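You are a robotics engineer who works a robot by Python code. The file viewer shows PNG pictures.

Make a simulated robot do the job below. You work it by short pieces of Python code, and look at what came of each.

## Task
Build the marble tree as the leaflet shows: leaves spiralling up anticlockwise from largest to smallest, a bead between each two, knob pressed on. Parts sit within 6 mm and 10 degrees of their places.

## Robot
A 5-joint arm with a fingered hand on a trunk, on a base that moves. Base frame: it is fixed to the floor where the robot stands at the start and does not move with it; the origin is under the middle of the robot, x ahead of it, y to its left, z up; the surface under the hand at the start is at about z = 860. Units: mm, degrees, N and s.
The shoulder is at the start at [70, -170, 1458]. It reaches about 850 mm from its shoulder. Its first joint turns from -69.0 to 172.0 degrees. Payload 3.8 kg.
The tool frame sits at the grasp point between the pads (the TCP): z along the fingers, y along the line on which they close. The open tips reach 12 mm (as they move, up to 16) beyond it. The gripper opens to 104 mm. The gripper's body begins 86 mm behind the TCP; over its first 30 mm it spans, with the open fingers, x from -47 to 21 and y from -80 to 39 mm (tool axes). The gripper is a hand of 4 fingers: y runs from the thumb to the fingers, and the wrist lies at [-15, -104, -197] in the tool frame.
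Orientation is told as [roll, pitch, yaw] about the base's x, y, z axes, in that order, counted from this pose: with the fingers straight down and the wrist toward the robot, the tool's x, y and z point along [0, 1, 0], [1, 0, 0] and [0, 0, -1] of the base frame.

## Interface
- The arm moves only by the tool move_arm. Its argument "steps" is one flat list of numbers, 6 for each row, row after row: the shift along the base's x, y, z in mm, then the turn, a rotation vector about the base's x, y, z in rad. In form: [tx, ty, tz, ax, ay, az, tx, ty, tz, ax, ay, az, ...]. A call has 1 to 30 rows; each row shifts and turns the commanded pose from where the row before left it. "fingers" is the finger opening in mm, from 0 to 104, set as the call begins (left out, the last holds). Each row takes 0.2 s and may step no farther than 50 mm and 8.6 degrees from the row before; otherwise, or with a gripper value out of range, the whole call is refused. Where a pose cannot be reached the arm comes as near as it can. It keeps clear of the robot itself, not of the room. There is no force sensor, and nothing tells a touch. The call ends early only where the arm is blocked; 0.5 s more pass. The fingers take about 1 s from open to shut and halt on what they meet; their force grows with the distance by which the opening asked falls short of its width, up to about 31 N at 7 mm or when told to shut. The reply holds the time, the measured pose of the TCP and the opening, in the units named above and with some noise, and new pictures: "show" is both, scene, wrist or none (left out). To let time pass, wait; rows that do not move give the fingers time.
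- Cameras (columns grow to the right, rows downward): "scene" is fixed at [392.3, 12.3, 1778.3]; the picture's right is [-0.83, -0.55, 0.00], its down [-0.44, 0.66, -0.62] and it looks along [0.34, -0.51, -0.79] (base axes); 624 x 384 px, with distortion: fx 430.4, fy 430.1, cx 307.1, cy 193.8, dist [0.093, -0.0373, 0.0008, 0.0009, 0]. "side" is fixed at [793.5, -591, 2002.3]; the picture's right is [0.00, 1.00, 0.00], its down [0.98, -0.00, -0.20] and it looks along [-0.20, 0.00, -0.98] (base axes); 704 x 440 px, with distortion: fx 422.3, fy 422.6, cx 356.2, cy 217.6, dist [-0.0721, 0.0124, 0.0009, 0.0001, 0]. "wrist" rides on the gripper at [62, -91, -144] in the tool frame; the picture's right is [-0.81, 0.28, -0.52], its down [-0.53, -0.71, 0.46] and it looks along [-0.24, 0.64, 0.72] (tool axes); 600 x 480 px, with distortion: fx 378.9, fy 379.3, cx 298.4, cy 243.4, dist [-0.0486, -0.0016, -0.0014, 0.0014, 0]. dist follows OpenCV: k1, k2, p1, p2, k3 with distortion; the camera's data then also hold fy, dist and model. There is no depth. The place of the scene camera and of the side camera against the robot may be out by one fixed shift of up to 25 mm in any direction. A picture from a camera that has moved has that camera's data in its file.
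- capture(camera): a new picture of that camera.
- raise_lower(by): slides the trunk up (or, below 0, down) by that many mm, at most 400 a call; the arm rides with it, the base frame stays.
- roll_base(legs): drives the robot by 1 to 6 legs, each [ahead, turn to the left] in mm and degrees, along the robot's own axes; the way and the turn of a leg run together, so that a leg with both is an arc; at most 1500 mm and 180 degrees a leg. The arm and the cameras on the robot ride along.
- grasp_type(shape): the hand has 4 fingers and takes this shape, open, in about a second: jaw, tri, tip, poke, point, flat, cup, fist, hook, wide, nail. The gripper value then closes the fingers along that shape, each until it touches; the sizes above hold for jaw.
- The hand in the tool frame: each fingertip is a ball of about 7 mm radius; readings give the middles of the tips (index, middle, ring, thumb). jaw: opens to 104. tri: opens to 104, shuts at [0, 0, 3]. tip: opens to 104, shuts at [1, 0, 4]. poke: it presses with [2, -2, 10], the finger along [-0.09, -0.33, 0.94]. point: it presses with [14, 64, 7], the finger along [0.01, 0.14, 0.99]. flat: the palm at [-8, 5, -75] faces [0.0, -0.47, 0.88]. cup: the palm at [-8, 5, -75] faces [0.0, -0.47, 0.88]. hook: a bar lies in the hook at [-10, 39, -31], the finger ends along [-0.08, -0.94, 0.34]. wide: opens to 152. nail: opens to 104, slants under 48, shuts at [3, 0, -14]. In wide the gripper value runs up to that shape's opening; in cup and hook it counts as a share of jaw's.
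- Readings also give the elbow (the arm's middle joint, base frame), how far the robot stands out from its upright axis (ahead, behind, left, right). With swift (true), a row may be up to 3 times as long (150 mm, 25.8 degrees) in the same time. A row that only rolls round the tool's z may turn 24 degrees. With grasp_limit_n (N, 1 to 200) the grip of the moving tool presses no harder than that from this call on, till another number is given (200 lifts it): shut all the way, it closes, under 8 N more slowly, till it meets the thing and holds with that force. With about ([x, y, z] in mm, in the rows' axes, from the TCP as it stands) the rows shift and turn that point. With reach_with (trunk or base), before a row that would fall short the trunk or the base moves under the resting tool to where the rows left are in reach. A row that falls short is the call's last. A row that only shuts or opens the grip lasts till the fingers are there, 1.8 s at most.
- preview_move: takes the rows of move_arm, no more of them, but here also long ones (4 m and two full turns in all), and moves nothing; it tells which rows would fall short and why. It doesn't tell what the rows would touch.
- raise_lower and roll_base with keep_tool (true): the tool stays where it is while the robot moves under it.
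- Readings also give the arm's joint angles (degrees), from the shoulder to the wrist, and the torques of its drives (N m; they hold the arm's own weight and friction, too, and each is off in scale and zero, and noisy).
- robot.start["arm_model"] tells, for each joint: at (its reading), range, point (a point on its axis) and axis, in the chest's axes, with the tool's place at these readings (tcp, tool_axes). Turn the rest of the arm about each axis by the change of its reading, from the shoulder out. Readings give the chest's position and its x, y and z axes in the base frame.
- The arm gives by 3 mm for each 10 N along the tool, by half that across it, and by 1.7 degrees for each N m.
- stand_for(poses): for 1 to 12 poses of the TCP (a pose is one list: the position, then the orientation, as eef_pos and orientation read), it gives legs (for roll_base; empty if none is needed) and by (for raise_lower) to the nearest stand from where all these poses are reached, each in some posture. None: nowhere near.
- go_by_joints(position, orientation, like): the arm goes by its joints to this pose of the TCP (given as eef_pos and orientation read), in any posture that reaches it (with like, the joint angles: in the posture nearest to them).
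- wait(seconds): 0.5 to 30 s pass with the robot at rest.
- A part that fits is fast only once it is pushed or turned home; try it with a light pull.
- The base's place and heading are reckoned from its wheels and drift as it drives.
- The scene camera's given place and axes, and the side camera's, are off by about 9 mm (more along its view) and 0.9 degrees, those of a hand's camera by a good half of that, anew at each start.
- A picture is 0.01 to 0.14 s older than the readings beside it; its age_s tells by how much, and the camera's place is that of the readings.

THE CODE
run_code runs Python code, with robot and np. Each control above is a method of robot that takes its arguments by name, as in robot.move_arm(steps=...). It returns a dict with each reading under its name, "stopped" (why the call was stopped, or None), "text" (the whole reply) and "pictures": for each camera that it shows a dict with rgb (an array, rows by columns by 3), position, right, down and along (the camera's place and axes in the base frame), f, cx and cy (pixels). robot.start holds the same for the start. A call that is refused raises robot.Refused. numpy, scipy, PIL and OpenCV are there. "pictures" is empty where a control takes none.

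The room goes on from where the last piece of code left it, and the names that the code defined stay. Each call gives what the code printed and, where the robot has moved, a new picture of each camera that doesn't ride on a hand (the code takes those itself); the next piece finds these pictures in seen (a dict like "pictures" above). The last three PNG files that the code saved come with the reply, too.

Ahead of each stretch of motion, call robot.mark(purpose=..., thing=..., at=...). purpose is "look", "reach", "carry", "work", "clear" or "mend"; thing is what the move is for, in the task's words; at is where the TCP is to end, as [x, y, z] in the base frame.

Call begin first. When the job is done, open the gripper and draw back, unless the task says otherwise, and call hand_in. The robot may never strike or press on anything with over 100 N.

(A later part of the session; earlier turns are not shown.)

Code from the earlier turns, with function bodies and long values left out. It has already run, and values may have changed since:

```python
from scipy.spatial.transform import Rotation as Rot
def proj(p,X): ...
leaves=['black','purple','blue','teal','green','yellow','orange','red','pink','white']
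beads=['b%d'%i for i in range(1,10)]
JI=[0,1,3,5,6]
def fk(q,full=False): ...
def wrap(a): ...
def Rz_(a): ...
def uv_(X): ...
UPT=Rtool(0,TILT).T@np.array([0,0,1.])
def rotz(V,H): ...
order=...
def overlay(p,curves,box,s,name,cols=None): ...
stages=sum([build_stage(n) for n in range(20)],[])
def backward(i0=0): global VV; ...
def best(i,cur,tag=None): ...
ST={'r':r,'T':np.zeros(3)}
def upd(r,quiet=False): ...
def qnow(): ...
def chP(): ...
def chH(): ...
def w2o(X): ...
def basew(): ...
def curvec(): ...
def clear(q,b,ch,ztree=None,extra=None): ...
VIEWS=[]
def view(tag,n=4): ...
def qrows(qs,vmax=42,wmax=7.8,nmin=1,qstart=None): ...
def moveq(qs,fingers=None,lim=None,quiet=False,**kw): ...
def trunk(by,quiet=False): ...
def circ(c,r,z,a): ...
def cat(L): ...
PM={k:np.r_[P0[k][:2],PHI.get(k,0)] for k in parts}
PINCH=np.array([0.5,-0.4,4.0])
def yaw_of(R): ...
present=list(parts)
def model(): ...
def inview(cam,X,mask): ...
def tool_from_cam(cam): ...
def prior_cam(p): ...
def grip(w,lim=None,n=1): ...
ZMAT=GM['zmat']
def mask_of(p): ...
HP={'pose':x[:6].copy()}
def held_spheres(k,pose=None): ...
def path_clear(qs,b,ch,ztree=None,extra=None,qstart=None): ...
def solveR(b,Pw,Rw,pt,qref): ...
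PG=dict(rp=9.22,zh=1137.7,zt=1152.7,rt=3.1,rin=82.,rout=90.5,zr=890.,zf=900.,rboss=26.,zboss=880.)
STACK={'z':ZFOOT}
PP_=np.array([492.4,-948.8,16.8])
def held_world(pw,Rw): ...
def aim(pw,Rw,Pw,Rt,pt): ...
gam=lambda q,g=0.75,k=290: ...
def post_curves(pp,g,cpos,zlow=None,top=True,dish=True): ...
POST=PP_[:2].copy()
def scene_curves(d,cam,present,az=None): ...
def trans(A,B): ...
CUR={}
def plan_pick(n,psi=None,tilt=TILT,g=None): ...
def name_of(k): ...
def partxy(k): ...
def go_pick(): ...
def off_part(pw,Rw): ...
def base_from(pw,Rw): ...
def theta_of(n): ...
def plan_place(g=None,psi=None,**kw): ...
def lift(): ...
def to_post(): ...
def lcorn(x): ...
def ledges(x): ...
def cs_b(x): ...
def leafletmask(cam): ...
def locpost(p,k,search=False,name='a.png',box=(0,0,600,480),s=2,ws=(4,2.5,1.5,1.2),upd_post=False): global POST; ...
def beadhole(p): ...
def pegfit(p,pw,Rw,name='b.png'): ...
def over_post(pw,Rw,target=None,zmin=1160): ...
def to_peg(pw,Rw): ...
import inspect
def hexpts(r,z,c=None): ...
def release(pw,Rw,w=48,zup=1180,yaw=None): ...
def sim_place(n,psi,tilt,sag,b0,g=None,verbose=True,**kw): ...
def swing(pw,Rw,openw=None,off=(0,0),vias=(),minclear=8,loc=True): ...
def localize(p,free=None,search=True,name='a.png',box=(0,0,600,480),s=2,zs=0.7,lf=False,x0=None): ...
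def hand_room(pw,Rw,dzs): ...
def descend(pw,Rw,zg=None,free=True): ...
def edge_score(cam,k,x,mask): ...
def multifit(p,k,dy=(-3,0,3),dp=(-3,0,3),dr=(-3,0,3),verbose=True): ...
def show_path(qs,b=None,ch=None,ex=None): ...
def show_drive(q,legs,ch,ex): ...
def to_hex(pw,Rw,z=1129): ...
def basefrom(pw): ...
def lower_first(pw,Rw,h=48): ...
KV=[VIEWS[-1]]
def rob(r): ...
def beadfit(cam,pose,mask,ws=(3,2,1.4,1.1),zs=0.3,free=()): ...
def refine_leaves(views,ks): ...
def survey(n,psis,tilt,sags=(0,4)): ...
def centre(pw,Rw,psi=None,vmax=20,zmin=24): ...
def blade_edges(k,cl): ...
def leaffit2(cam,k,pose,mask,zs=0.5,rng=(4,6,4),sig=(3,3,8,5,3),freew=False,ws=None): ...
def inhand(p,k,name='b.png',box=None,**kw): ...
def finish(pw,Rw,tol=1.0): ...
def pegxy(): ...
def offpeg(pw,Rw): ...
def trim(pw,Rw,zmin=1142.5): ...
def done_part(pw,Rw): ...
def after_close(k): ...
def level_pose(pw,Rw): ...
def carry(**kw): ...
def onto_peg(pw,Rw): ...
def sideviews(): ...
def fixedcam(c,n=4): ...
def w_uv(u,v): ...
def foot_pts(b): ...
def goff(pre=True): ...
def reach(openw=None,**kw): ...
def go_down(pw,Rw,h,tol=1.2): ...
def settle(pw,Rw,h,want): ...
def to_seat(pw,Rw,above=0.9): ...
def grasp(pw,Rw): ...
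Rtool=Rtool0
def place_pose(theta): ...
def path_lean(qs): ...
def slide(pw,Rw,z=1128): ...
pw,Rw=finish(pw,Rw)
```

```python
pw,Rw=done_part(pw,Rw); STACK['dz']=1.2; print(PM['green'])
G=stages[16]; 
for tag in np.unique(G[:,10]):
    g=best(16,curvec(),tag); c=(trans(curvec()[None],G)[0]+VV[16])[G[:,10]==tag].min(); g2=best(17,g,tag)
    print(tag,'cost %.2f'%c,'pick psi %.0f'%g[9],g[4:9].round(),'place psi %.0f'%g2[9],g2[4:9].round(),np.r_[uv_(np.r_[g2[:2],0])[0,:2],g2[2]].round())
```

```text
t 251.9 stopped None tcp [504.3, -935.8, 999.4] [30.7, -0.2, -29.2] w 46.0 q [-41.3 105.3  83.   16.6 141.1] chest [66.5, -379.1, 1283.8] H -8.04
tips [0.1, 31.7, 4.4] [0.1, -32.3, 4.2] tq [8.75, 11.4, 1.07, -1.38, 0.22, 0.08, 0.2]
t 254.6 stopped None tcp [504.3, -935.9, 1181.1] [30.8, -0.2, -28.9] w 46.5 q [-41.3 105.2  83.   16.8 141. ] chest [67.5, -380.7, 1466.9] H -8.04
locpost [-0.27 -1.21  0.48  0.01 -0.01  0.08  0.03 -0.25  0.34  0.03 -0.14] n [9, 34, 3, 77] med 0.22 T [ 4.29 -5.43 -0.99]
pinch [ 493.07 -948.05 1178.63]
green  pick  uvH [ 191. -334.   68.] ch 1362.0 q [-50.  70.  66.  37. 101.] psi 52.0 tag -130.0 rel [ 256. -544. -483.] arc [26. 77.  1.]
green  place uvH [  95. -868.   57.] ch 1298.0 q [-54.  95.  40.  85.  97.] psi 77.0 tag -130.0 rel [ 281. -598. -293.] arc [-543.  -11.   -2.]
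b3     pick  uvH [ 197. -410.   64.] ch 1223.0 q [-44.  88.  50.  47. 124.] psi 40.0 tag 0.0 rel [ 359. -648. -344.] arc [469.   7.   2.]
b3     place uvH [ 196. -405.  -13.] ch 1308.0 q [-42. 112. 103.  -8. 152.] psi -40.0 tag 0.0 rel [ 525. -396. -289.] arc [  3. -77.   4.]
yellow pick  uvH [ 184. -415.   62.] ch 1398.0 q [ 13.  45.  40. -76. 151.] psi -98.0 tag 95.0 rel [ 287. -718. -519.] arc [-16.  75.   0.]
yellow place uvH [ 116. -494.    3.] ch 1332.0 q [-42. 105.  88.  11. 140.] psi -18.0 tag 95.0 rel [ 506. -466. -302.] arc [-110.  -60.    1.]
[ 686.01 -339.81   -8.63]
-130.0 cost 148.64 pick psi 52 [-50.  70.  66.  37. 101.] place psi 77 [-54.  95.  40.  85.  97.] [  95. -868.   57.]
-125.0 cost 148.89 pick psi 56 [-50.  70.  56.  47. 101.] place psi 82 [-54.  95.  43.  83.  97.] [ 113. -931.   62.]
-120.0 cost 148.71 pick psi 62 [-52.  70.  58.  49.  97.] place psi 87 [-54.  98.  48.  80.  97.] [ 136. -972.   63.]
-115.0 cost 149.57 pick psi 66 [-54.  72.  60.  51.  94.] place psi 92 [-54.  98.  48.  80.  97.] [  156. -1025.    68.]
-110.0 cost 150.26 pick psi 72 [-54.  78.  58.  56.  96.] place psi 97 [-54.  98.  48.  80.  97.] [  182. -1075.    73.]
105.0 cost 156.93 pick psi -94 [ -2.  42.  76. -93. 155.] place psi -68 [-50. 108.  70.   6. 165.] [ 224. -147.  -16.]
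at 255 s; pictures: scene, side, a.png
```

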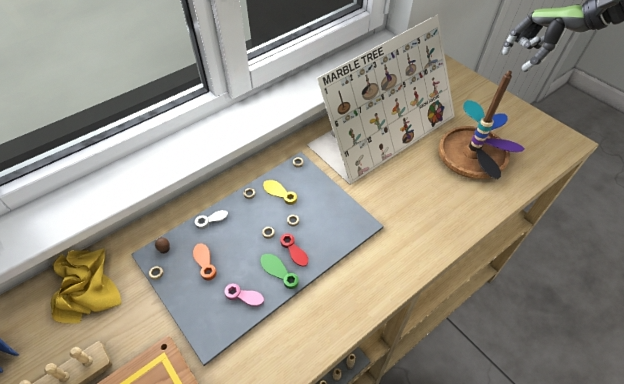

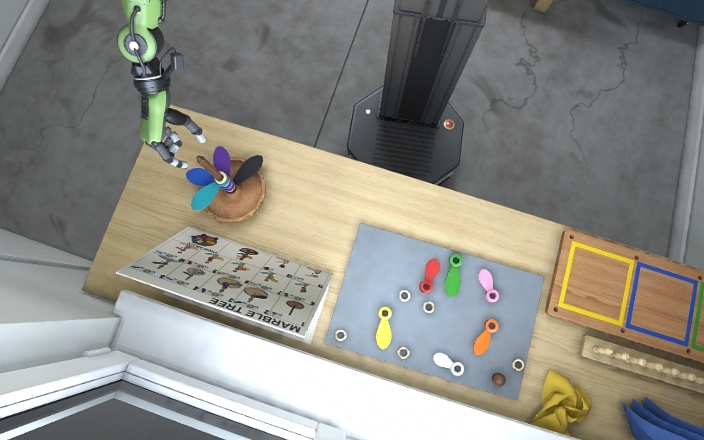

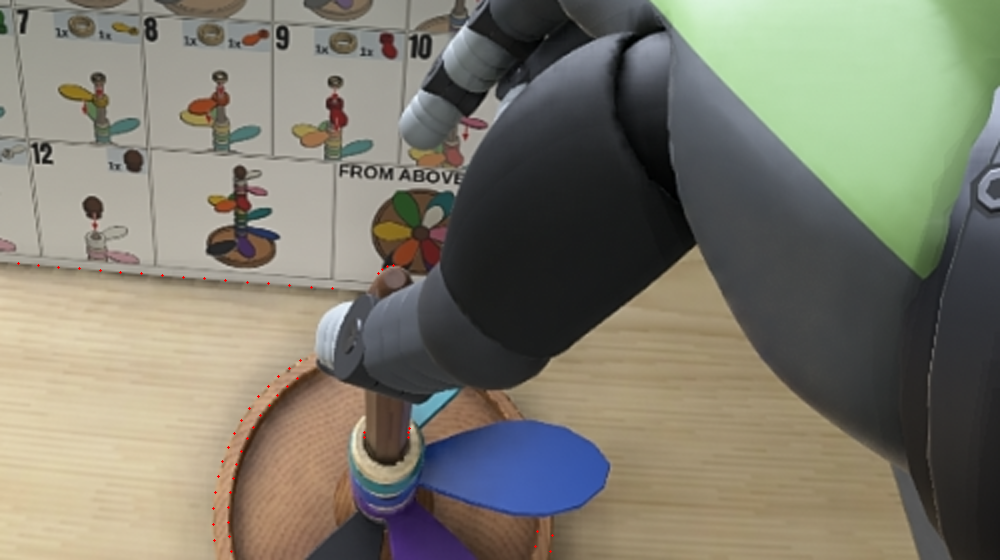

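```python
def survey(n,psis,tilt,sags=(0,4),tag=None):
    g=best(2*n,curvec(),tag); g2=best(2*n+1,g,g[10] if order[n] in leaves else None)
    for psi in psis:
        plan_pick(n,psi,tilt,g)
        if CUR['arc'] is None: continue
        if order[n] in leaves:
            for sag in sags: print('     ',end=''); sim_place(n,psi,tilt,sag,CUR['arc'][3],g2)
    return g
g=survey(8,(58,62),34,tag=-120)
```

```text
arc 19 81.7 (resid -1) cost 1.8 q [-50.  69.  55.  53. 102.] z -465 [-475 -454] dq 2.7 gap 48
green psi 58 tag -120.0 drive clear 31 swing clear 106 fingers 13.1 hover z 1002
     psi 58 tilt 34 sag 0 -> place yaw 83.3 tilt 33.1 pitch 0.4 arc -628 -9.2 (resid -4) cost 3.0 q [-53.  96.  46.  83. 100.] z -296 [-318 -270] dq 4.2 gap 59
     psi 58 tilt 34 sag 4 -> place yaw 83.4 tilt 29.4 pitch 2.0 arc -654 -9.2 (resid -4) cost 3.1 q [-51.  97.  49.  77.  99.] z -297 [-318 -272] dq 4.1 gap 59
arc 19 81.7 (resid -1) cost 1.8 q [-51.  72.  54.  56. 101.] z -452 [-462 -440] dq 2.6 gap 48
green psi 62 tag -120.0 drive clear 31 swing clear 119 fingers 11.0 hover z 1015
     psi 62 tilt 34 sag 0 -> place yaw 87.3 tilt 33.1 pitch 0.3 arc -628 -8.0 (resid -4) cost 3.2 q [-55.  96.  45.  85.  97.] z -297 [-319 -271] dq 4.3 gap 59
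     psi 62 tilt 34 sag 4 -> place yaw 87.4 tilt 29.3 pitch 1.7 arc -645 -9.2 (resid -4) cost 3.1 q [-53.  98.  47.  81.  97.] z -291 [-313 -264] dq 4.4 gap 59
at 255 s; pictures: none, as the robot has not moved
```

```python
plan_pick(8,61,34,g); pw,Rw=go_pick()
```

```text
arc 19 81.7 (resid -1) cost 1.8 q [-51.  71.  54.  55. 101.] z -455 [-465 -444] dq 2.6 gap 48
green psi 61 tag -120.0 drive clear 31 swing clear 116 fingers 11.5 hover z 1012
t 258.6 stopped None tcp [693.1, -9.2, 1182.3] [30.8, -0.2, 53.5] w 46.5 q [-41.3 105.3  82.8  16.9 141. ] chest [82.8, -369.9, 1467.2] H 74.59
Traceback (most recent call last):
  File "code153", line 1, in <module>
    plan_pick(8,61,34,g); pw,Rw=go_pick()
                                ~~~~~~~^^
  File "code56", line 7, in go_pick
    p=view(k+' stand',4); pw,Rw=localize(p,name='a.png'); print('base',basew(),'planned',o[3]); return pw,Rw
                                ~~~~~~~~^^^^^^^^^^^^^^^^
  File "code86", line 10, in localize
    if search: x[:6],sc_=coarse(cam0,curves(x)[0],mask,piv)
                         ~~~~~~^^^^^^^^^^^^^^^^^^^^^^^^^^^^
  File "code22", line 20, in coarse
    s=cv2.remap(Gi,uv[...,0],uv[...,1],cv2.INTER_LINEAR,borderValue=3.).mean(1); j=s.argmax(); best_.append((s[j],*sh[j],0,0,a))
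      ~~~~~~~~~^^^^^^^^^^^^^^^^^^^^^^^^^^^^^^^^^^^^^^^^^^^^^^^^^^^^^^^^
cv2.error: OpenCV(4.12.0) /io/opencv/modules/imgproc/src/imgwarp.cpp:1703: error: (-215:Assertion failed) !_map1.empty() in function 'remap'
at 259 s; pictures: scene, side
```

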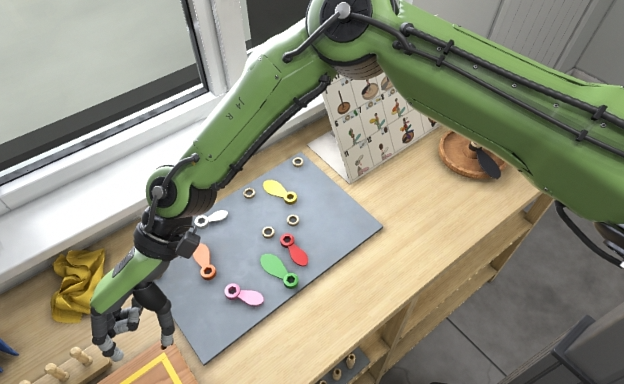

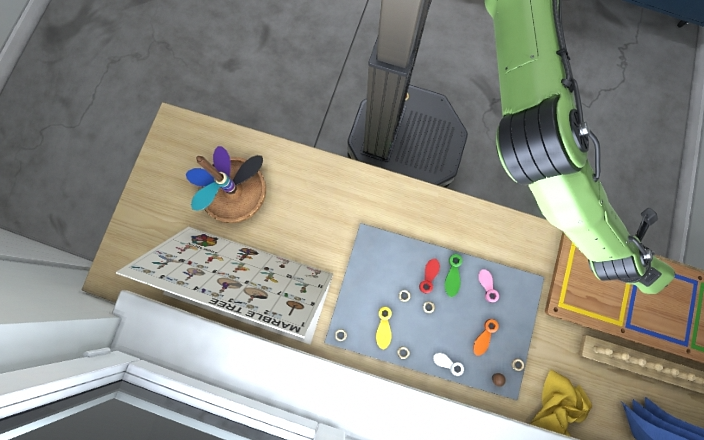

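```python
def shiftT(dH,bw=None):
    """turn the world estimate of the base by dH about the base itself"""
    b=basew(); c=np.array(ST['r']['chest position'])[:2]; H=ST['T'][2]+dH; ST['T']=np.r_[(b[:2] if bw is None else bw)-rotz(c,H),H]
print(basew(),CUR['arc'][3])
shiftT(-0.017*(74.59+8.04)); print(basew())
def drive(legs):
    h0=chH(); r=robot.roll_base(legs=[[float(a),float(t)] for a,t in legs]); ST['stand']=ST.get('stand',0)+1; upd(r); shiftT(-0.017*wrap(chH()-h0)); return r
def reckon(p):
    return tool_from_cam(prior_cam(p))
def mat_seen(p):
    cam=prior_cam(p); az={k:0 for k in present}; m=model(); m['pm']=dict(PM); X=cat(list(scene_curves(m,cam,list(present),az).values()))[0]; return inview(cam,X,mask_of(p)).sum()
def go_pick():
    k=CUR['k']; o=CUR['arc']
    robot.mark(purpose="reach",thing=name_of(k),at=[float(v) for v in np.r_[w2o(partxy(k)),CUR['zg']+3]])
    drive(CUR.get('legs') or [o[1:3]]); CUR['legs']=None
    p=view(k+' stand',4); ns=mat_seen(p); CUR['blind']=ns<60
    pw,Rw=reckon(p) if CUR['blind'] else localize(p,name='a.png'); print('seen',ns,'base',basew(),'planned',o[3]); return pw,Rw
p=VIEWS[-1]; pw,Rw=reckon(p)
b=basefrom(pw); q,z=solveR(b,partxy('green'),Rtool(CUR['psi'],CUR['tilt']),PINCH,CUR['arc'][4]); show_path([q],b)
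```

```text
[  80.68 -376.7    73.6 ] [  79.75 -378.21   72.64]
[  80.68 -376.7    72.2 ]
[-42. 104.  82.  18. 139.] tcp [ 692.  158. 1176.] min 257 11 lean 1
[-43. 101.  79.  22. 136.] tcp [ 705.  138. 1159.] min 245 17 lean 1
[-44.  97.  76.  26. 131.] tcp [ 719.  110. 1138.] min 223 17 lean 2
[-45.  93.  73.  30. 127.] tcp [ 732.   81. 1117.] min 209 17 lean 2
[-46.  89.  70.  35. 122.] tcp [ 742.   49. 1097.] min 198 17 lean 2
[-47.  86.  67.  39. 118.] tcp [ 750.   17. 1079.] min 180 17 lean 3
[-48.  82.  64.  43. 114.] tcp [ 755.  -16. 1061.] min 162 17 lean 3
[-49.  79.  61.  47. 110.] tcp [ 759.  -51. 1045.] min 146 17 lean 3
[-50.  75.  58.  50. 105.] tcp [ 760.  -86. 1030.] min 131 18 lean 4
[-51.  72.  56.  53. 102.] tcp [ 759. -113. 1020.] min 120 18 lean 4
[-51.  71.  55.  55. 101.] tcp [ 758. -125. 1016.] min 116 18 lean 4
at 259 s; pictures: none, as the robot has not moved
```

```python
def lower_first(pw,Rw,h=48):
    k=CUR['k']; b=basefrom(pw); q,z=solveR(b,partxy(k),Rtool(CUR['psi'],CUR['tilt']),PINCH,CUR['arc'][4]); rows,qk=qrows([q])
    if CUR.get('blind'): h=max(h,62)
    zs=[(fk(x)[0]+fk(x)[1]@PINCH)[2] for x in [qnow()]+list(qk)]; ch=ZMAT+h-min(zs); by=ch-chP()[2]
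    cl=min([clear(qnow(),b,c,STACK['z']+2) for c in np.linspace(ch,chP()[2],8)]+[path_clear([q],b,ch,STACK['z']+2)])
    print('lower by',round(by),'clear',round(cl),'end above mat',round(ch+z-ZMAT),'dq',(q-qnow()).round())
    if by>-40: return pw,Rw
    assert cl>18
    trunk(by); p=view(k+' lowered',6)
    if mat_seen(p)<60: return reckon(p)
    pw,Rw=localize(p,search=CUR.get('blind',False),name=None); off_part(pw,Rw); return pw,Rw
CUR['blind']=True
pw,Rw=lower_first(pw,Rw); pw,Rw=swing(pw,Rw,openw=47,off=goff()); KV.append(VIEWS[-1])
```

```text
lower by -80 clear 36 end above mat 62 dq [-10. -34. -28.  38. -40.]
t 260.1 stopped None tcp [692.0, -8.8, 1103.2] [30.6, -0.4, 53.5] w 46.5 q [-41.3 105.4  82.8  17.  141.1] chest [82.6, -370.3, 1386.6] H 74.54
to [-50.93  71.43  55.15  54.69 101.13] hover z 933 clear 36
t 263.1 stopped None tcp [688.4, -309.5, 935.8] [34.1, -0.1, 63.4] w 46.2 q [-50.9  71.3  55.1  54.7 101. ] chest [83.0, -370.4, 1386.6] H 74.54
loc [ 0.79  6.16 -0.22 -0.02 -0.    0.16  0.    0.    0.  ] n 111 med 0.14 T [13.25  0.59 -2.23] pinch [ 687.49 -334.03  931.79] yaw 61.2 tilt 34.0 pitch 0.1
  pinch off part (grip xy) [5.78 1.49] above mat 61.4
at 263 s; pictures: scene, side, b.png
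```

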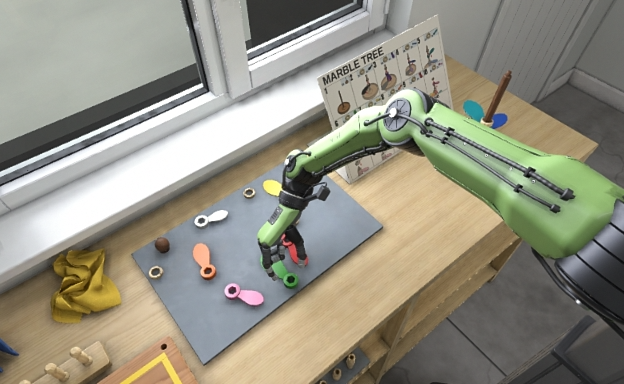

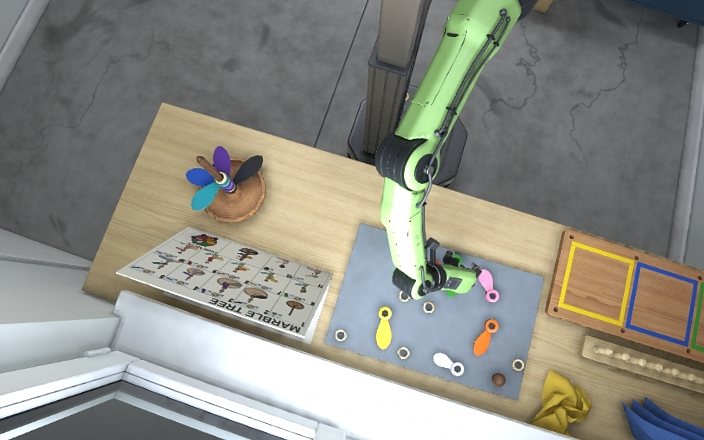

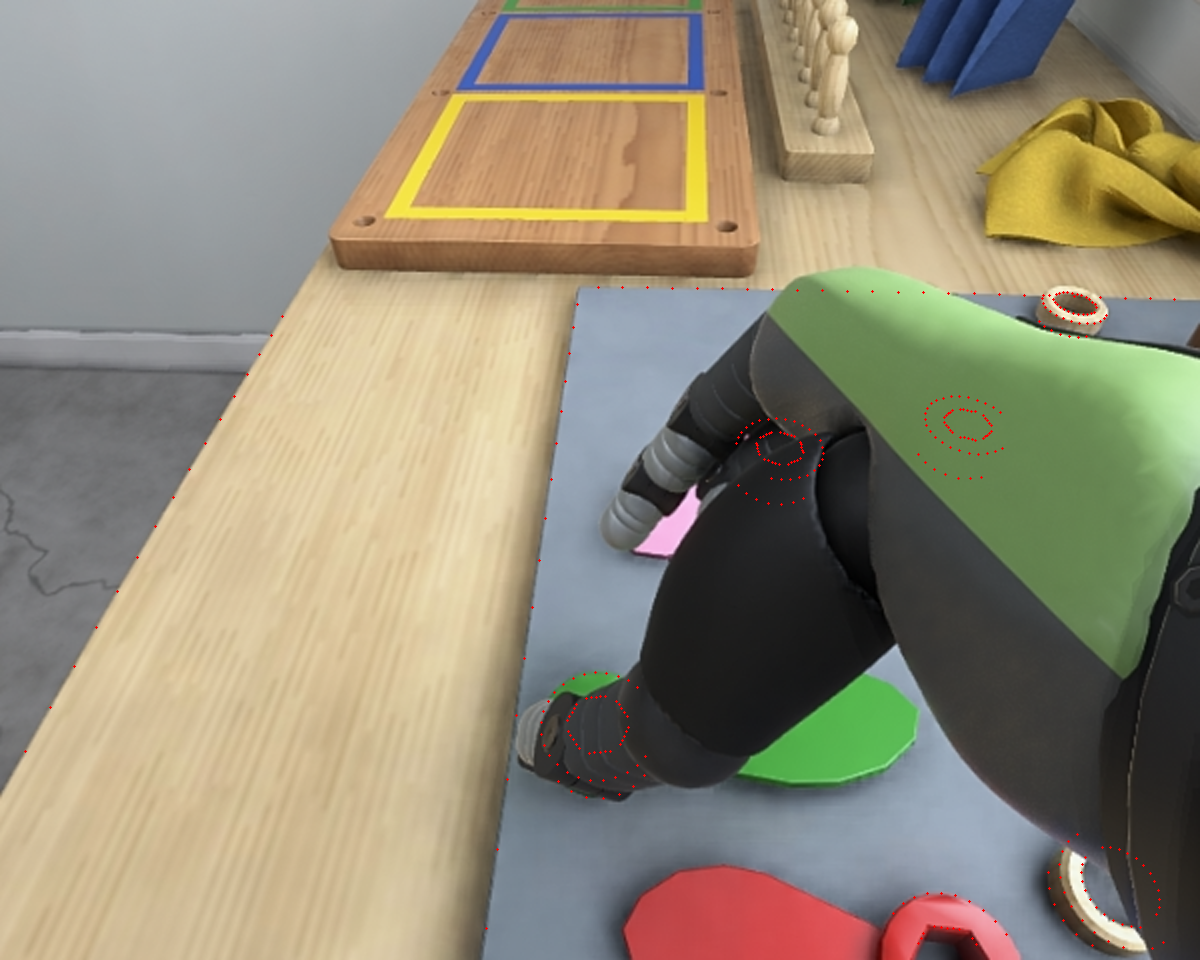

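```python
def goff(pre=True):
    return rotz(np.array([1.0,0.1] if CUR['k'] in beads else [0.6,0.8]),CUR['psi'])
pw,Rw=go_down(pw,Rw,7.7); ok=grasp(pw,Rw)
```

```text
centre [-51.12  70.86  54.78  55.07 100.53] 929.5624186832924
t 263.7 stopped None tcp [686.6, -314.0, 933.0] [34.1, -0.1, 63.4] w 46.2 q [-51.   70.9  54.8  55.1 100.6] chest [83.0, -370.6, 1386.6] H 74.54
loc [ 0.6   0.31  0.15 -0.01 -0.05 -0.06  0.    0.    0.  ] n 132 med 0.19 T [14.21  1.62 -2.29] pinch [ 686.28 -338.29  929.79] yaw 61.1 tilt 34.0 pitch 0.1
  pinch off part (grip xy) [1.46 0.5 ] above mat 59.4
t 264.9 stopped None tcp [688.2, -312.4, 880.6] [34.1, 0.0, 63.4] w 46.7 q [-51.1  71.1  54.7  55.2 100.7] chest [83.5, -369.5, 1333.6] H 74.54
dtq [-0.02 -0.7   0.32 -0.2  -0.08]
loc [ 0.02  0.27  0.07  0.05  0.04 -0.04  0.05  0.59 -1.03] n 197 med 0.28 T [14.47  2.36 -2.33] pinch [ 686.9  -337.17  877.59] yaw 61.1 tilt 34.1 pitch 0.0
  pinch off part (grip xy) [2.2  0.26] above mat 7.2
  pinch off part (grip xy) [2.2  0.26] above mat 7.2
  pinch off part (grip xy) [2.2  0.26] above mat 7.2
t 265.6 stopped None tcp [688.1, -312.5, 880.4] [34.1, 0.0, 63.4] w 33.3 q [-51.1  71.   54.7  55.2 100.7] chest [83.5, -369.6, 1333.6] H 74.54
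tips [-0.6, 22.0, 4.2] [1.5, -26.3, 3.6] tq [-0.97, 10.29, 1.05, -0.97, 0.22, 0.46, 0.2]
loc [-0.19 -0.24 -0.29  0.16 -0.05  0.01  0.    0.    0.  ] n 147 med 0.16 T [14.22  2.03 -2.33] pinch [ 686.52 -337.55  877.03] yaw 61.1 tilt 34.1 pitch 0.2
expected [ -0.8   -0.35   0.75 -70.71  -2.09  -1.  ]
in hand [ -1.98  -0.09   0.77 -69.54  -2.24  -0.93] med 0.17
arc -627 -8.7 (resid -6) cost 3.3 q [-55.  97.  44.  85.  98.] z -291 [-314 -264] dq 4.5 gap 58
place yaw 86.3 tilt 32.4 pitch 0.1 chest 1475 swing clear 117 lean 4 drive clear 18
clear at seat 16.0 chest low 1295
at 266 s; pictures: scene, side, a.png, b.png
```

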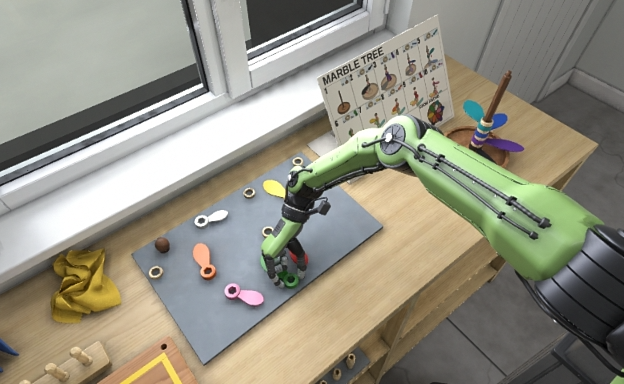

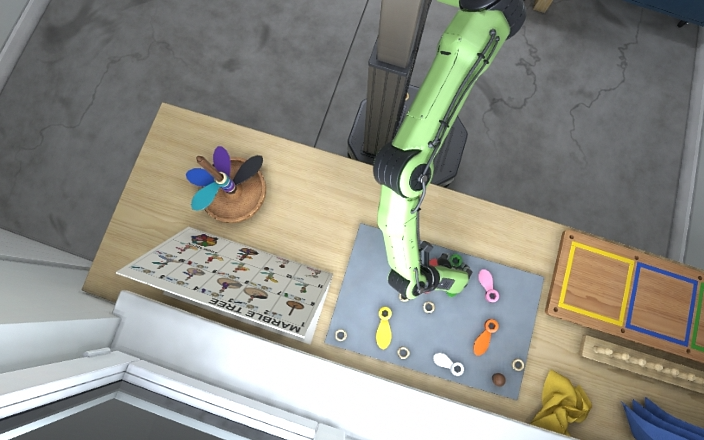

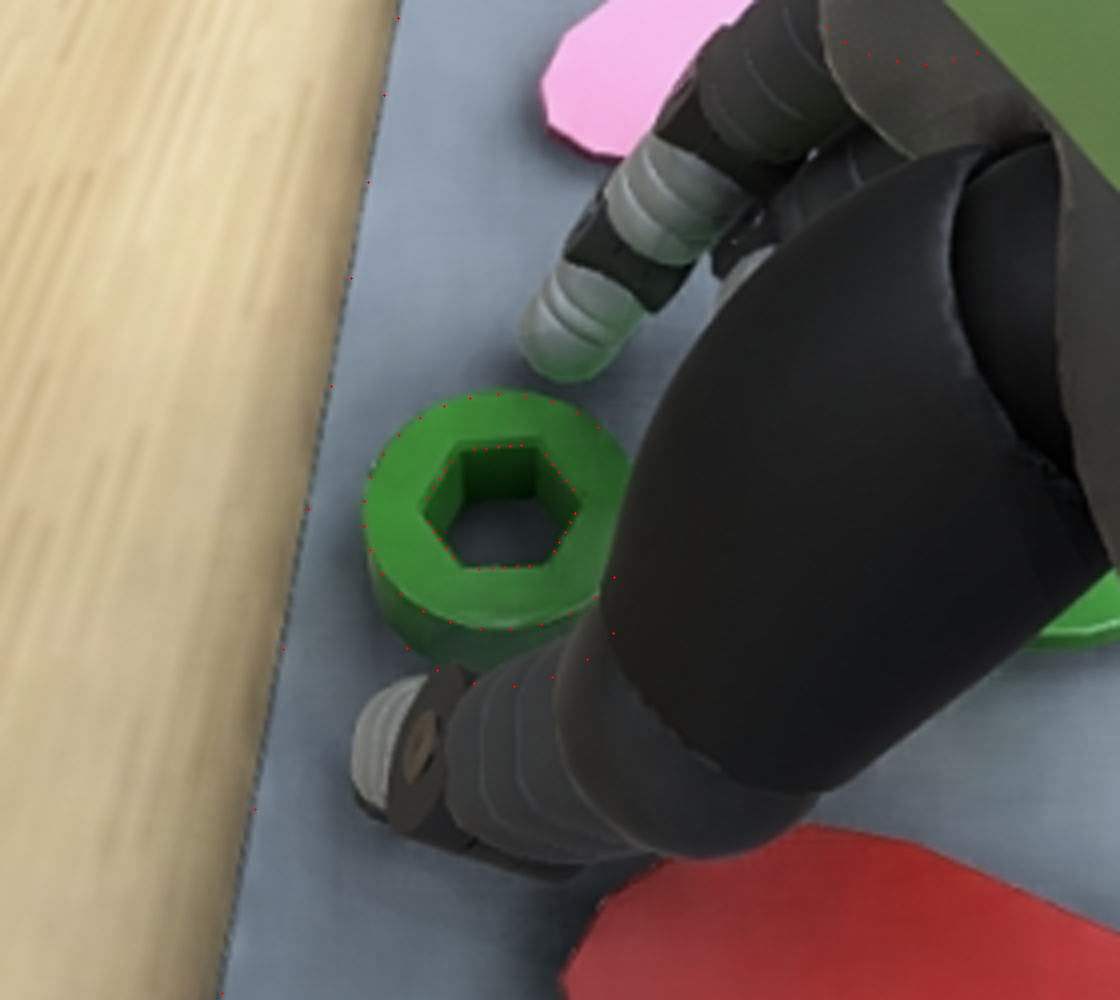

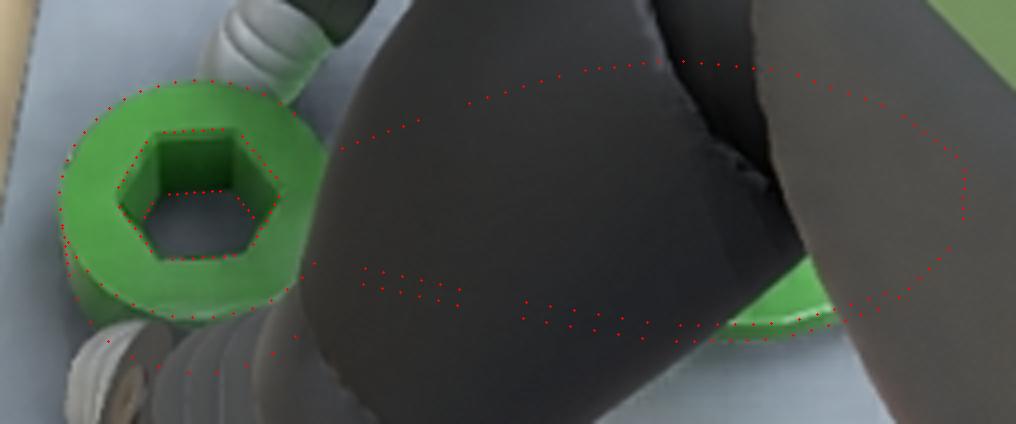

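```python
r=grip(0,20,n=2); p=view('green gripped2',8); inhand(p,'green',zs=0.3); print(r['text'][:400])
```

```text
t 266.5 stopped None tcp [688.1, -312.5, 880.2] [34.1, 0.0, 63.4] w 29.6 q [-51.1  71.1  54.7  55.2 100.7] chest [83.7, -369.5, 1333.5] H 74.54
tips [0.9, 19.5, 3.5] [0.6, -24.3, 2.5] tq [-0.32, 10.36, 1.07, -0.88, 0.25, 0.64, 0.19]
in hand [ -2.58  -0.06   0.91 -68.75  -2.52  -1.77] med 0.18
time_s: 266.5
eef_pos: [688.1, -312.5, 880.2]
orientation: [34.1, 0.0, 63.4]
grip_width: 29.6
shape: tip
fingertips: [[0.9, 19.5, 3.5], [-9.4, -3.9, -53.1], [-24.9, -6.7, -60.6], [0.6, -24.3, 2.5]]
joint angles: [-51.1, 71.1, 0.0, 54.7, 0.0, 55.2, 100.7]
joint torques: [-0.32, 10.36, 1.07, -0.88, 0.25, 0.64, 0.19]
elbow: [555.1, -498.0, 1243.8]
joints allow a turn about the tool's z of: [0.0, 0.0]
at 267 s; pictures: scene, side, b.png
```

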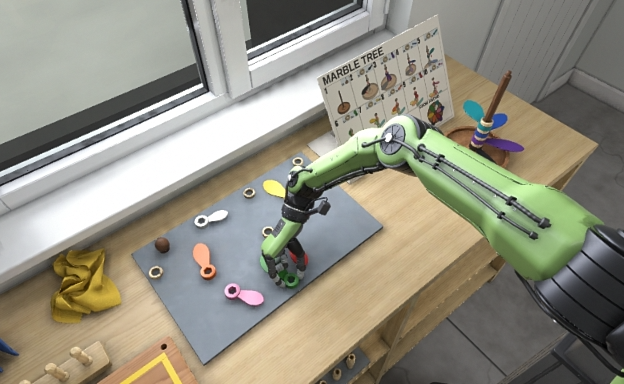

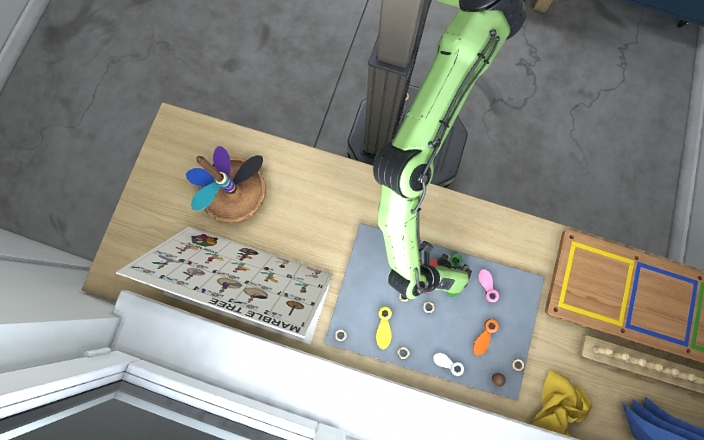

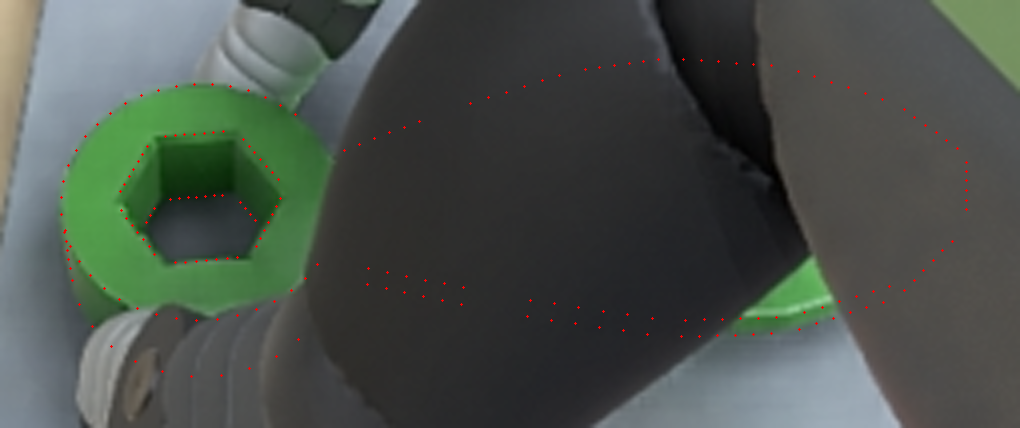

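```python
def grasp(pw,Rw):
    k=CUR['k']; bead=k in beads; hw,want=(7.0,(1.2,0.1)) if bead else (7.7,(0.6,0.9)); hi=7.45 if bead else 8.6; ty=1.1 if bead else 1.4
    def good():
        e=off_part(pw,Rw); h=(pw+Rw@PINCH)[2]-ZMAT; return 6.2<h<hi and abs(e[1]-want[1])<ty and abs(e[0]-want[0])<2.2
    if not good():
        pw,Rw=settle(pw,Rw,hw,want)
        if not good(): print('NOT closed',np.array(ST['r']['joint torques'])[JI]); CUR['pose']=(pw,Rw); return False
    return shut()
def shut():
    k=CUR['k']; bead=k in beads; r=grip(0,5 if bead else 20)
    if r['grip_width']>(27.8 if bead else 31.8): grip(0,5 if bead else 20,n=2)
    p=after_close(k); inhand(p,k,zs=0.3); plan_place(); return True
plan_place(CUR['g2']); o=CUR['arc2']; show_drive(o[4],[o[1:3]],CUR['chest'],held_spheres('green'))
pw,Rw=carry()
```

```text
arc -636 -7.6 (resid -6) cost 3.2 q [-54.  95.  45.  83.  98.] z -298 [-319 -273] dq 4.2 gap 58
place yaw 85.5 tilt 33.0 pitch 0.7 chest 1482 swing clear 124 lean 4 drive clear 18
clear at seat 16.0 chest low 1302
[(217, 19), (216, 19), (215, 19), (209, 19), (186, 19), (176, 19), (177, 19), (178, 32), (180, 32), (138, 18), (81, 18), (34, 18), (18, 29)] gap [59. 58. 58. 59. 61. 63. 65. 68. 72. 77. 82. 88. 94.]
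arc -636 -7.6 (resid -6) cost 3.2 q [-54.  95.  45.  83.  98.] z -298 [-319 -273] dq 4.2 gap 58
place yaw 85.5 tilt 33.0 pitch 0.7 chest 1482 swing clear 124 lean 4 drive clear 18
clear at seat 16.0 chest low 1302
t 268.8 stopped None tcp [687.7, -313.2, 1029.3] [34.2, -0.1, 63.6] w 28.9 q [-51.1  71.1  54.6  55.5 100.8] chest [82.6, -370.3, 1480.7] H 74.54
[0.4, 19.8, 3.6] [0.6, -24.3, 2.5]
in hand [ -2.56  -0.34   1.01 -69.19  -1.4   -1.18] med 0.2
arc -626 -8.7 (resid -7) cost 3.2 q [-54.  96.  45.  83.  97.] z -296 [-318 -270] dq 4.3 gap 59
place yaw 85.9 tilt 31.7 pitch 0.6 chest 1480 swing clear 121 lean 4 drive clear 18
clear at seat 16.0 chest low 1300
arrive z 1184
t 271.1 stopped None tcp [719.8, -241.4, 1186.2] [31.5, -0.7, 96.7] w 28.9 q [-54.2  95.8  45.3  83.   96.8] chest [82.8, -369.2, 1482.3] H 74.54
t 274.8 stopped None tcp [520.5, -924.1, 1186.5] [31.5, -0.7, 87.8] w 28.9 q [-54.2  95.8  45.3  83.   96.8] chest [-126.5, -953.0, 1482.9] H 65.68
in hand [ -2.5   -0.38   0.95 -69.04  -0.9   -0.99] med 0.16
locpost [-2.18 -8.75 -0.14 -0.02  0.04 -0.12 -1.5   0.52 -1.32  0.88 -0.63] n [27, 29, 242, 11] med 0.16 T [13.   -5.81 -2.29]
  part: off post (grip xy) [-3.77 -2.47] z mid 1183.6 yaw,pitch,roll [16.52  0.29  0.23] | hand yaw 85.6 tilt 31.5 pitch 0.7
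base [-151.55 -952.98   63.38] planned [-154.09 -950.54   63.48]
at 275 s; pictures: scene, side, b.png, a.png
```

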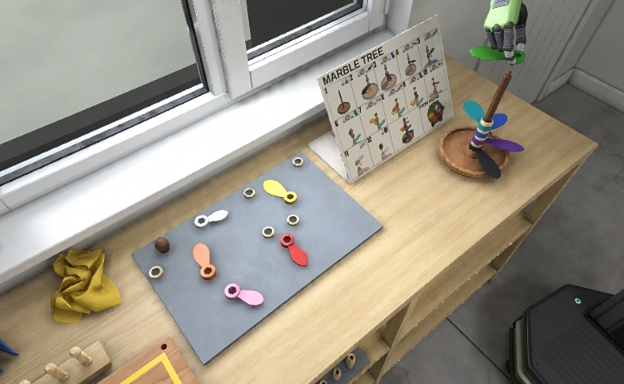

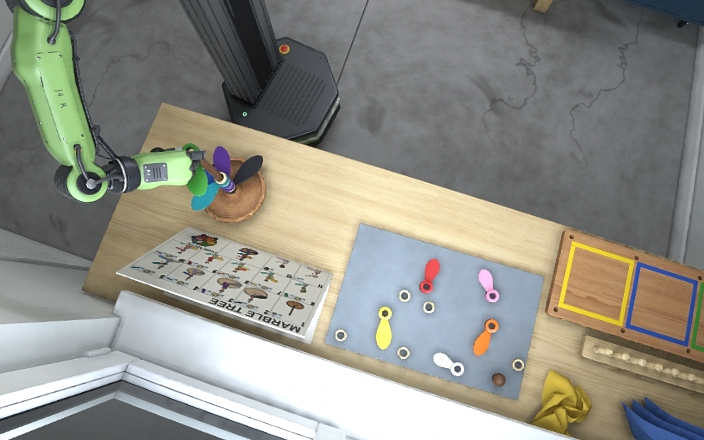

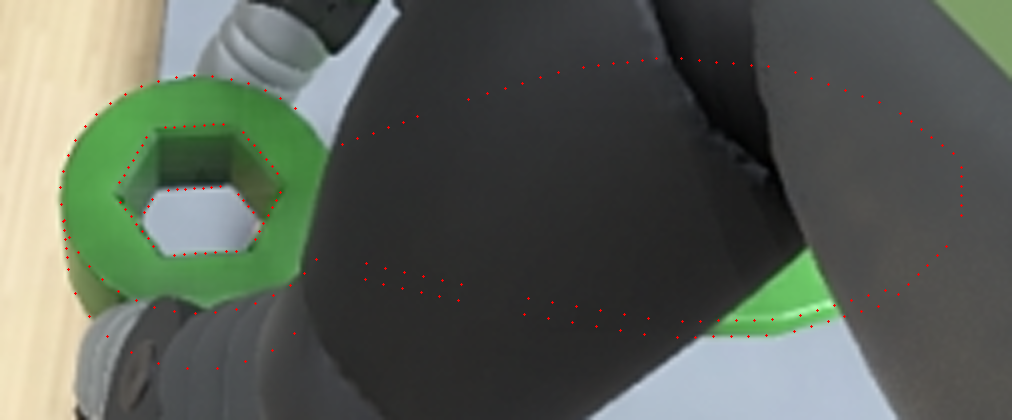

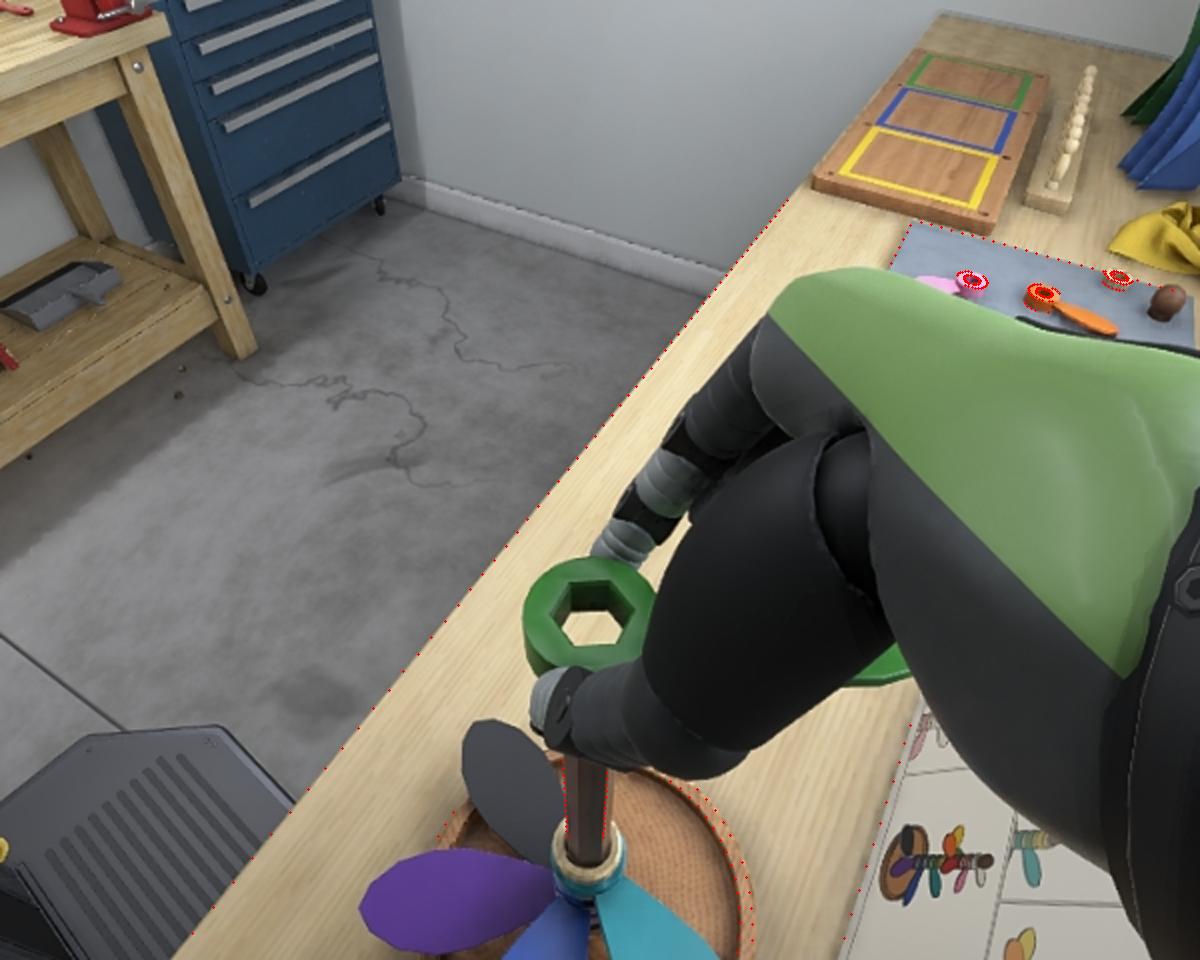

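```python
src=inspect.getsource(locpost).replace("x/[20,20,0.6,0.08,0.08,2,1.5,1.5,.25,.6,.6]","x/[20,20,0.6,0.08,0.08,2,0.7,0.7,.05,.4,.4]"); assert '0.7,0.7' in src; exec(src)
p=VIEWS[-1]; pw,Rw=locpost(p,'green',name=None); cam=p['cam']
cs=post_curves(PP_,PG,cam['position'],zlow=STACK['z'],top=True)
overlay(gam(p,.6),[proj(cam,c[0]) for c in cs.values()]+[proj(cam,circ(POST,15,999.5,np.arange(0,360,10))[0])],(250,350,350,460),9,'a.png');
```

```text
locpost [-1.71  0.68 -0.12 -0.03  0.02 -0.01  0.01  0.01 -0.01  0.06 -0.27] n [27, 32, 243, 11] med 0.15 T [11.4  -5.08 -2.3 ]
  part: off post (grip xy) [-3.24 -0.7 ] z mid 1183.6 yaw,pitch,roll [16.51  0.27  0.21] | hand yaw 85.5 tilt 31.5 pitch 0.7
at 275 s; pictures: a.png
```

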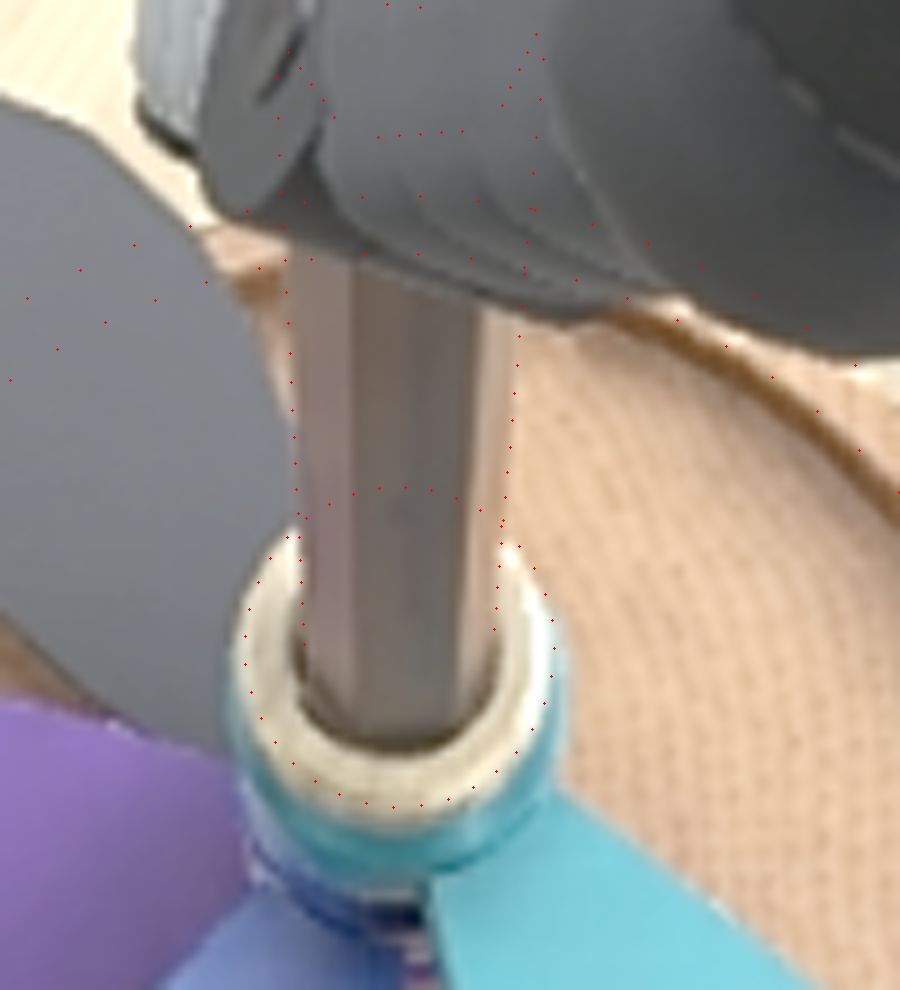

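```python
pw,Rw=onto_peg(pw,Rw); print(offpeg(pw,Rw), hand_room(pw,Rw,np.linspace(0,-146,5)))
```

```text
aim [-54.26  96.07  45.95  82.16  96.68] 1181.7254888702319
t 276.2 stopped None tcp [520.1, -922.8, 1184.3] [31.4, -0.7, 87.8] w 28.9 q [-54.2  95.9  45.9  82.3  96.9] chest [-127.8, -953.9, 1482.7] H 65.68
in hand [ -2.49  -0.37   0.91 -69.04  -0.88  -1.  ] med 0.17
locpost [-0.45 -0.1   0.35  0.05 -0.03 -0.05 -0.06  0.14 -0.02 -0.01 -0.31] n [29, 34, 240, 11] med 0.14 T [11.75 -4.95 -2.35]
  part: off post (grip xy) [-2.11  0.65] z mid 1182.2 yaw,pitch,roll [16.44  0.13  0.2 ] | hand yaw 85.5 tilt 31.4 pitch 0.8
t 277.3 stopped None tcp [520.3, -923.1, 1152.0] [31.2, -0.8, 87.9] w 28.9 q [-54.3  96.   45.9  82.2  96.8] chest [-129.3, -954.5, 1451.2] H 65.68
in hand [ -2.3   -0.3    0.69 -69.25  -1.14  -1.11] med 0.16
locpost [-0.4   1.17  0.01  0.01  0.02 -0.08  0.01 -0.06 -0.    0.22 -0.06] n [19, 29, 278, 9] med 0.14 T [12.59 -3.08 -2.42]
  part: off post (grip xy) [-1.1   1.07] z mid 1149.6 yaw,pitch,roll [16.25 -0.26 -0.03] | hand yaw 85.5 tilt 31.2 pitch 0.7
  peg: n 25 part off peg (grip xy) [-1.11  0.92]
[-1.11  0.96] [169.4, 142.5, 119.0, 99.7, 81.2]
at 277 s; pictures: scene, side, b.png
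```

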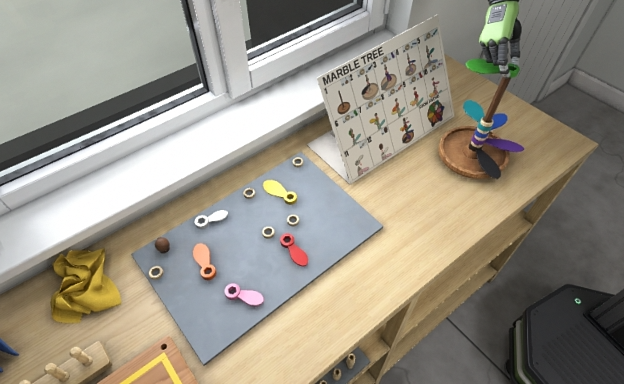

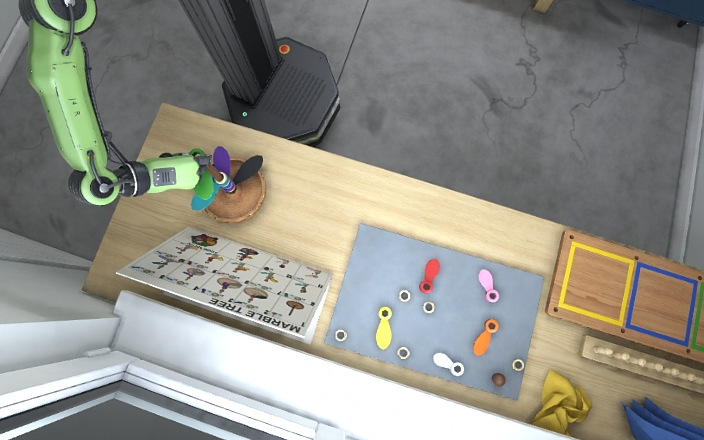

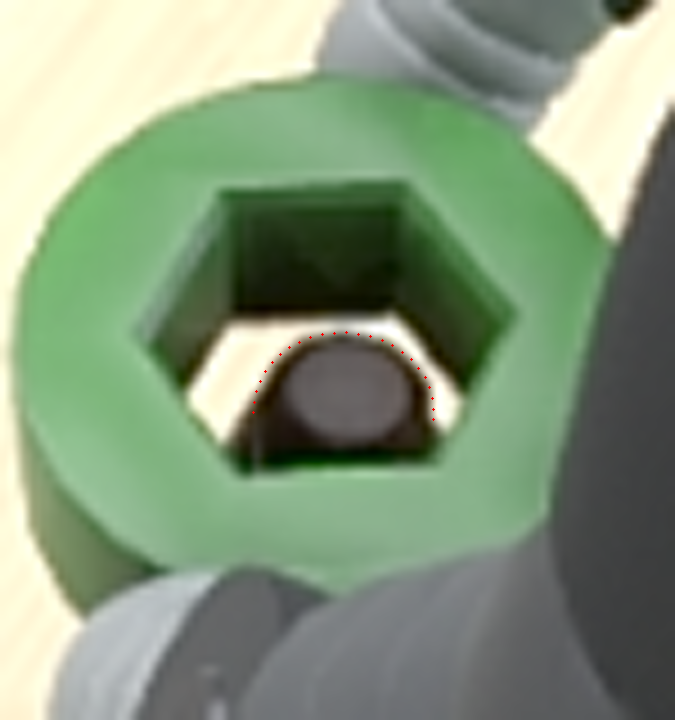

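```python
def trim(pw,Rw,zmin=1142.5):
    k=CUR['k']; Rt,pt=level_pose(pw,Rw); tg=pegxy(); c,R=held_world(pw,Rw); tg=c[:2]+0.85*(tg-c[:2]); q,z=aim(pw,Rw,tg,Rt,pt)
    if z<zmin+2 or z>1160:   # keep the hand's lean, shift only
        q2,z2=aim(pw,Rw,tg,Rz_(yaw_of(Rt)-yaw_of(Rw))@Rw,pt); print('level z',z,'shift only z',z2)
        if abs(z2-1150)<abs(z-1150): q,z=q2,z2
    print('aim',q,z); assert q is not None and zmin<z<1165
    moveq([q],vmax=15,nmin=1); p=view(k+' trimmed',10); inhand(p,k,name=None); pw,Rw=locpost(p,k,name=None); CUR['peg']=pegfit(p,pw,Rw,name=None); return pw,Rw
def finish(pw,Rw,tol=1.0):
    if np.linalg.norm(offpeg(pw,Rw))>tol or abs(wrap(Rot.from_matrix(held_world(pw,Rw)[1]).as_euler('ZYX',degrees=True)[0]-theta_of(CUR['n'])))>2.5*(1 if CUR['k'] in leaves else 99):
        pw,Rw=trim(pw,Rw)
        if np.linalg.norm(offpeg(pw,Rw))>1.25: print('still off',offpeg(pw,Rw)); return pw,Rw
    return slide(pw,Rw,1130 if CUR['k'] in leaves else 1128)
pw,Rw=finish(pw,Rw)
```

```text
aim [-54.23  96.48  45.3   83.25  97.09] 1154.6826380532877
t 278.0 stopped None tcp [522.5, -922.5, 1157.2] [31.3, -0.6, 88.6] w 28.9 q [-54.2  96.5  45.2  83.3  96.8] chest [-128.8, -954.3, 1451.2] H 65.68
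in hand [ -2.24  -0.29   0.56 -69.24  -1.07  -1.15] med 0.16
locpost [-0.51 -1.1   0.12  0.04 -0.04  0.17 -0.02  0.03 -0.01  0.07 -0.22] n [21, 29, 257, 10] med 0.16 T [ 9.24 -5.69 -2.25]
  part: off post (grip xy) [-1.  -0.2] z mid 1154.5 yaw,pitch,roll [17.08 -0.14 -0.09] | hand yaw 86.3 tilt 31.2 pitch 0.7
  peg: n 20 part off peg (grip xy) [-0.42 -0.13]
t 278.9 stopped None tcp [521.2, -921.5, 1132.2] [31.2, -0.6, 88.5] w 28.9 q [-54.3  96.4  45.5  82.9  96.7] chest [-128.3, -953.8, 1427.0] H 65.69
in hand [ -2.61  -0.43   1.42 -69.11  -0.75  -2.2 ] med 0.13
  shift in hand [-0.37 -0.14  0.86  0.13  0.32 -1.05]
locpost [ 0.85  0.17  0.12  0.03 -0.04 -0.02  0.14 -0.04 -0.01 -0.07 -0.12] n [13, 29, 261, 9] med 0.16 T [10.28 -5.31 -2.27]
  part: off post (grip xy) [-0.98 -0.24] z mid 1130.3 yaw,pitch,roll [17.15  0.08 -1.19] | hand yaw 86.3 tilt 31.1 pitch 0.7
  tq [ 4.36  9.85 -2.44  0.67  0.16]
t 281.3 stopped None tcp [521.3, -921.5, 1009.0] [31.3, -0.6, 88.5] w 29.6 q [-54.3  96.5  45.4  83.   96.7] chest [-128.3, -955.1, 1302.5] H 65.68
in hand [ -2.1   -0.69   1.7  -71.92  -2.41  -1.15] med 0.2
  shift in hand [ 0.52 -0.26  0.28 -2.81 -1.66  1.05] due mid 1005.2
locpost [-0.08 -0.02 -0.06  0.04 -0.06  0.01  0.09 -0.08  0.   -0.04 -0.04] n [25, 20, 391, 4] med 0.15 T [ 9.94 -5.33 -2.26]
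  part: off post (grip xy) [-0.33 -0.53] z mid 1006.4 yaw,pitch,roll [14.32 -1.51 -0.16] | hand yaw 86.3 tilt 31.2 pitch 0.7
  tq [ 4.38  9.75 -2.48  0.56  0.15]
at 282 s; pictures: scene, side, b.png, a.png
```

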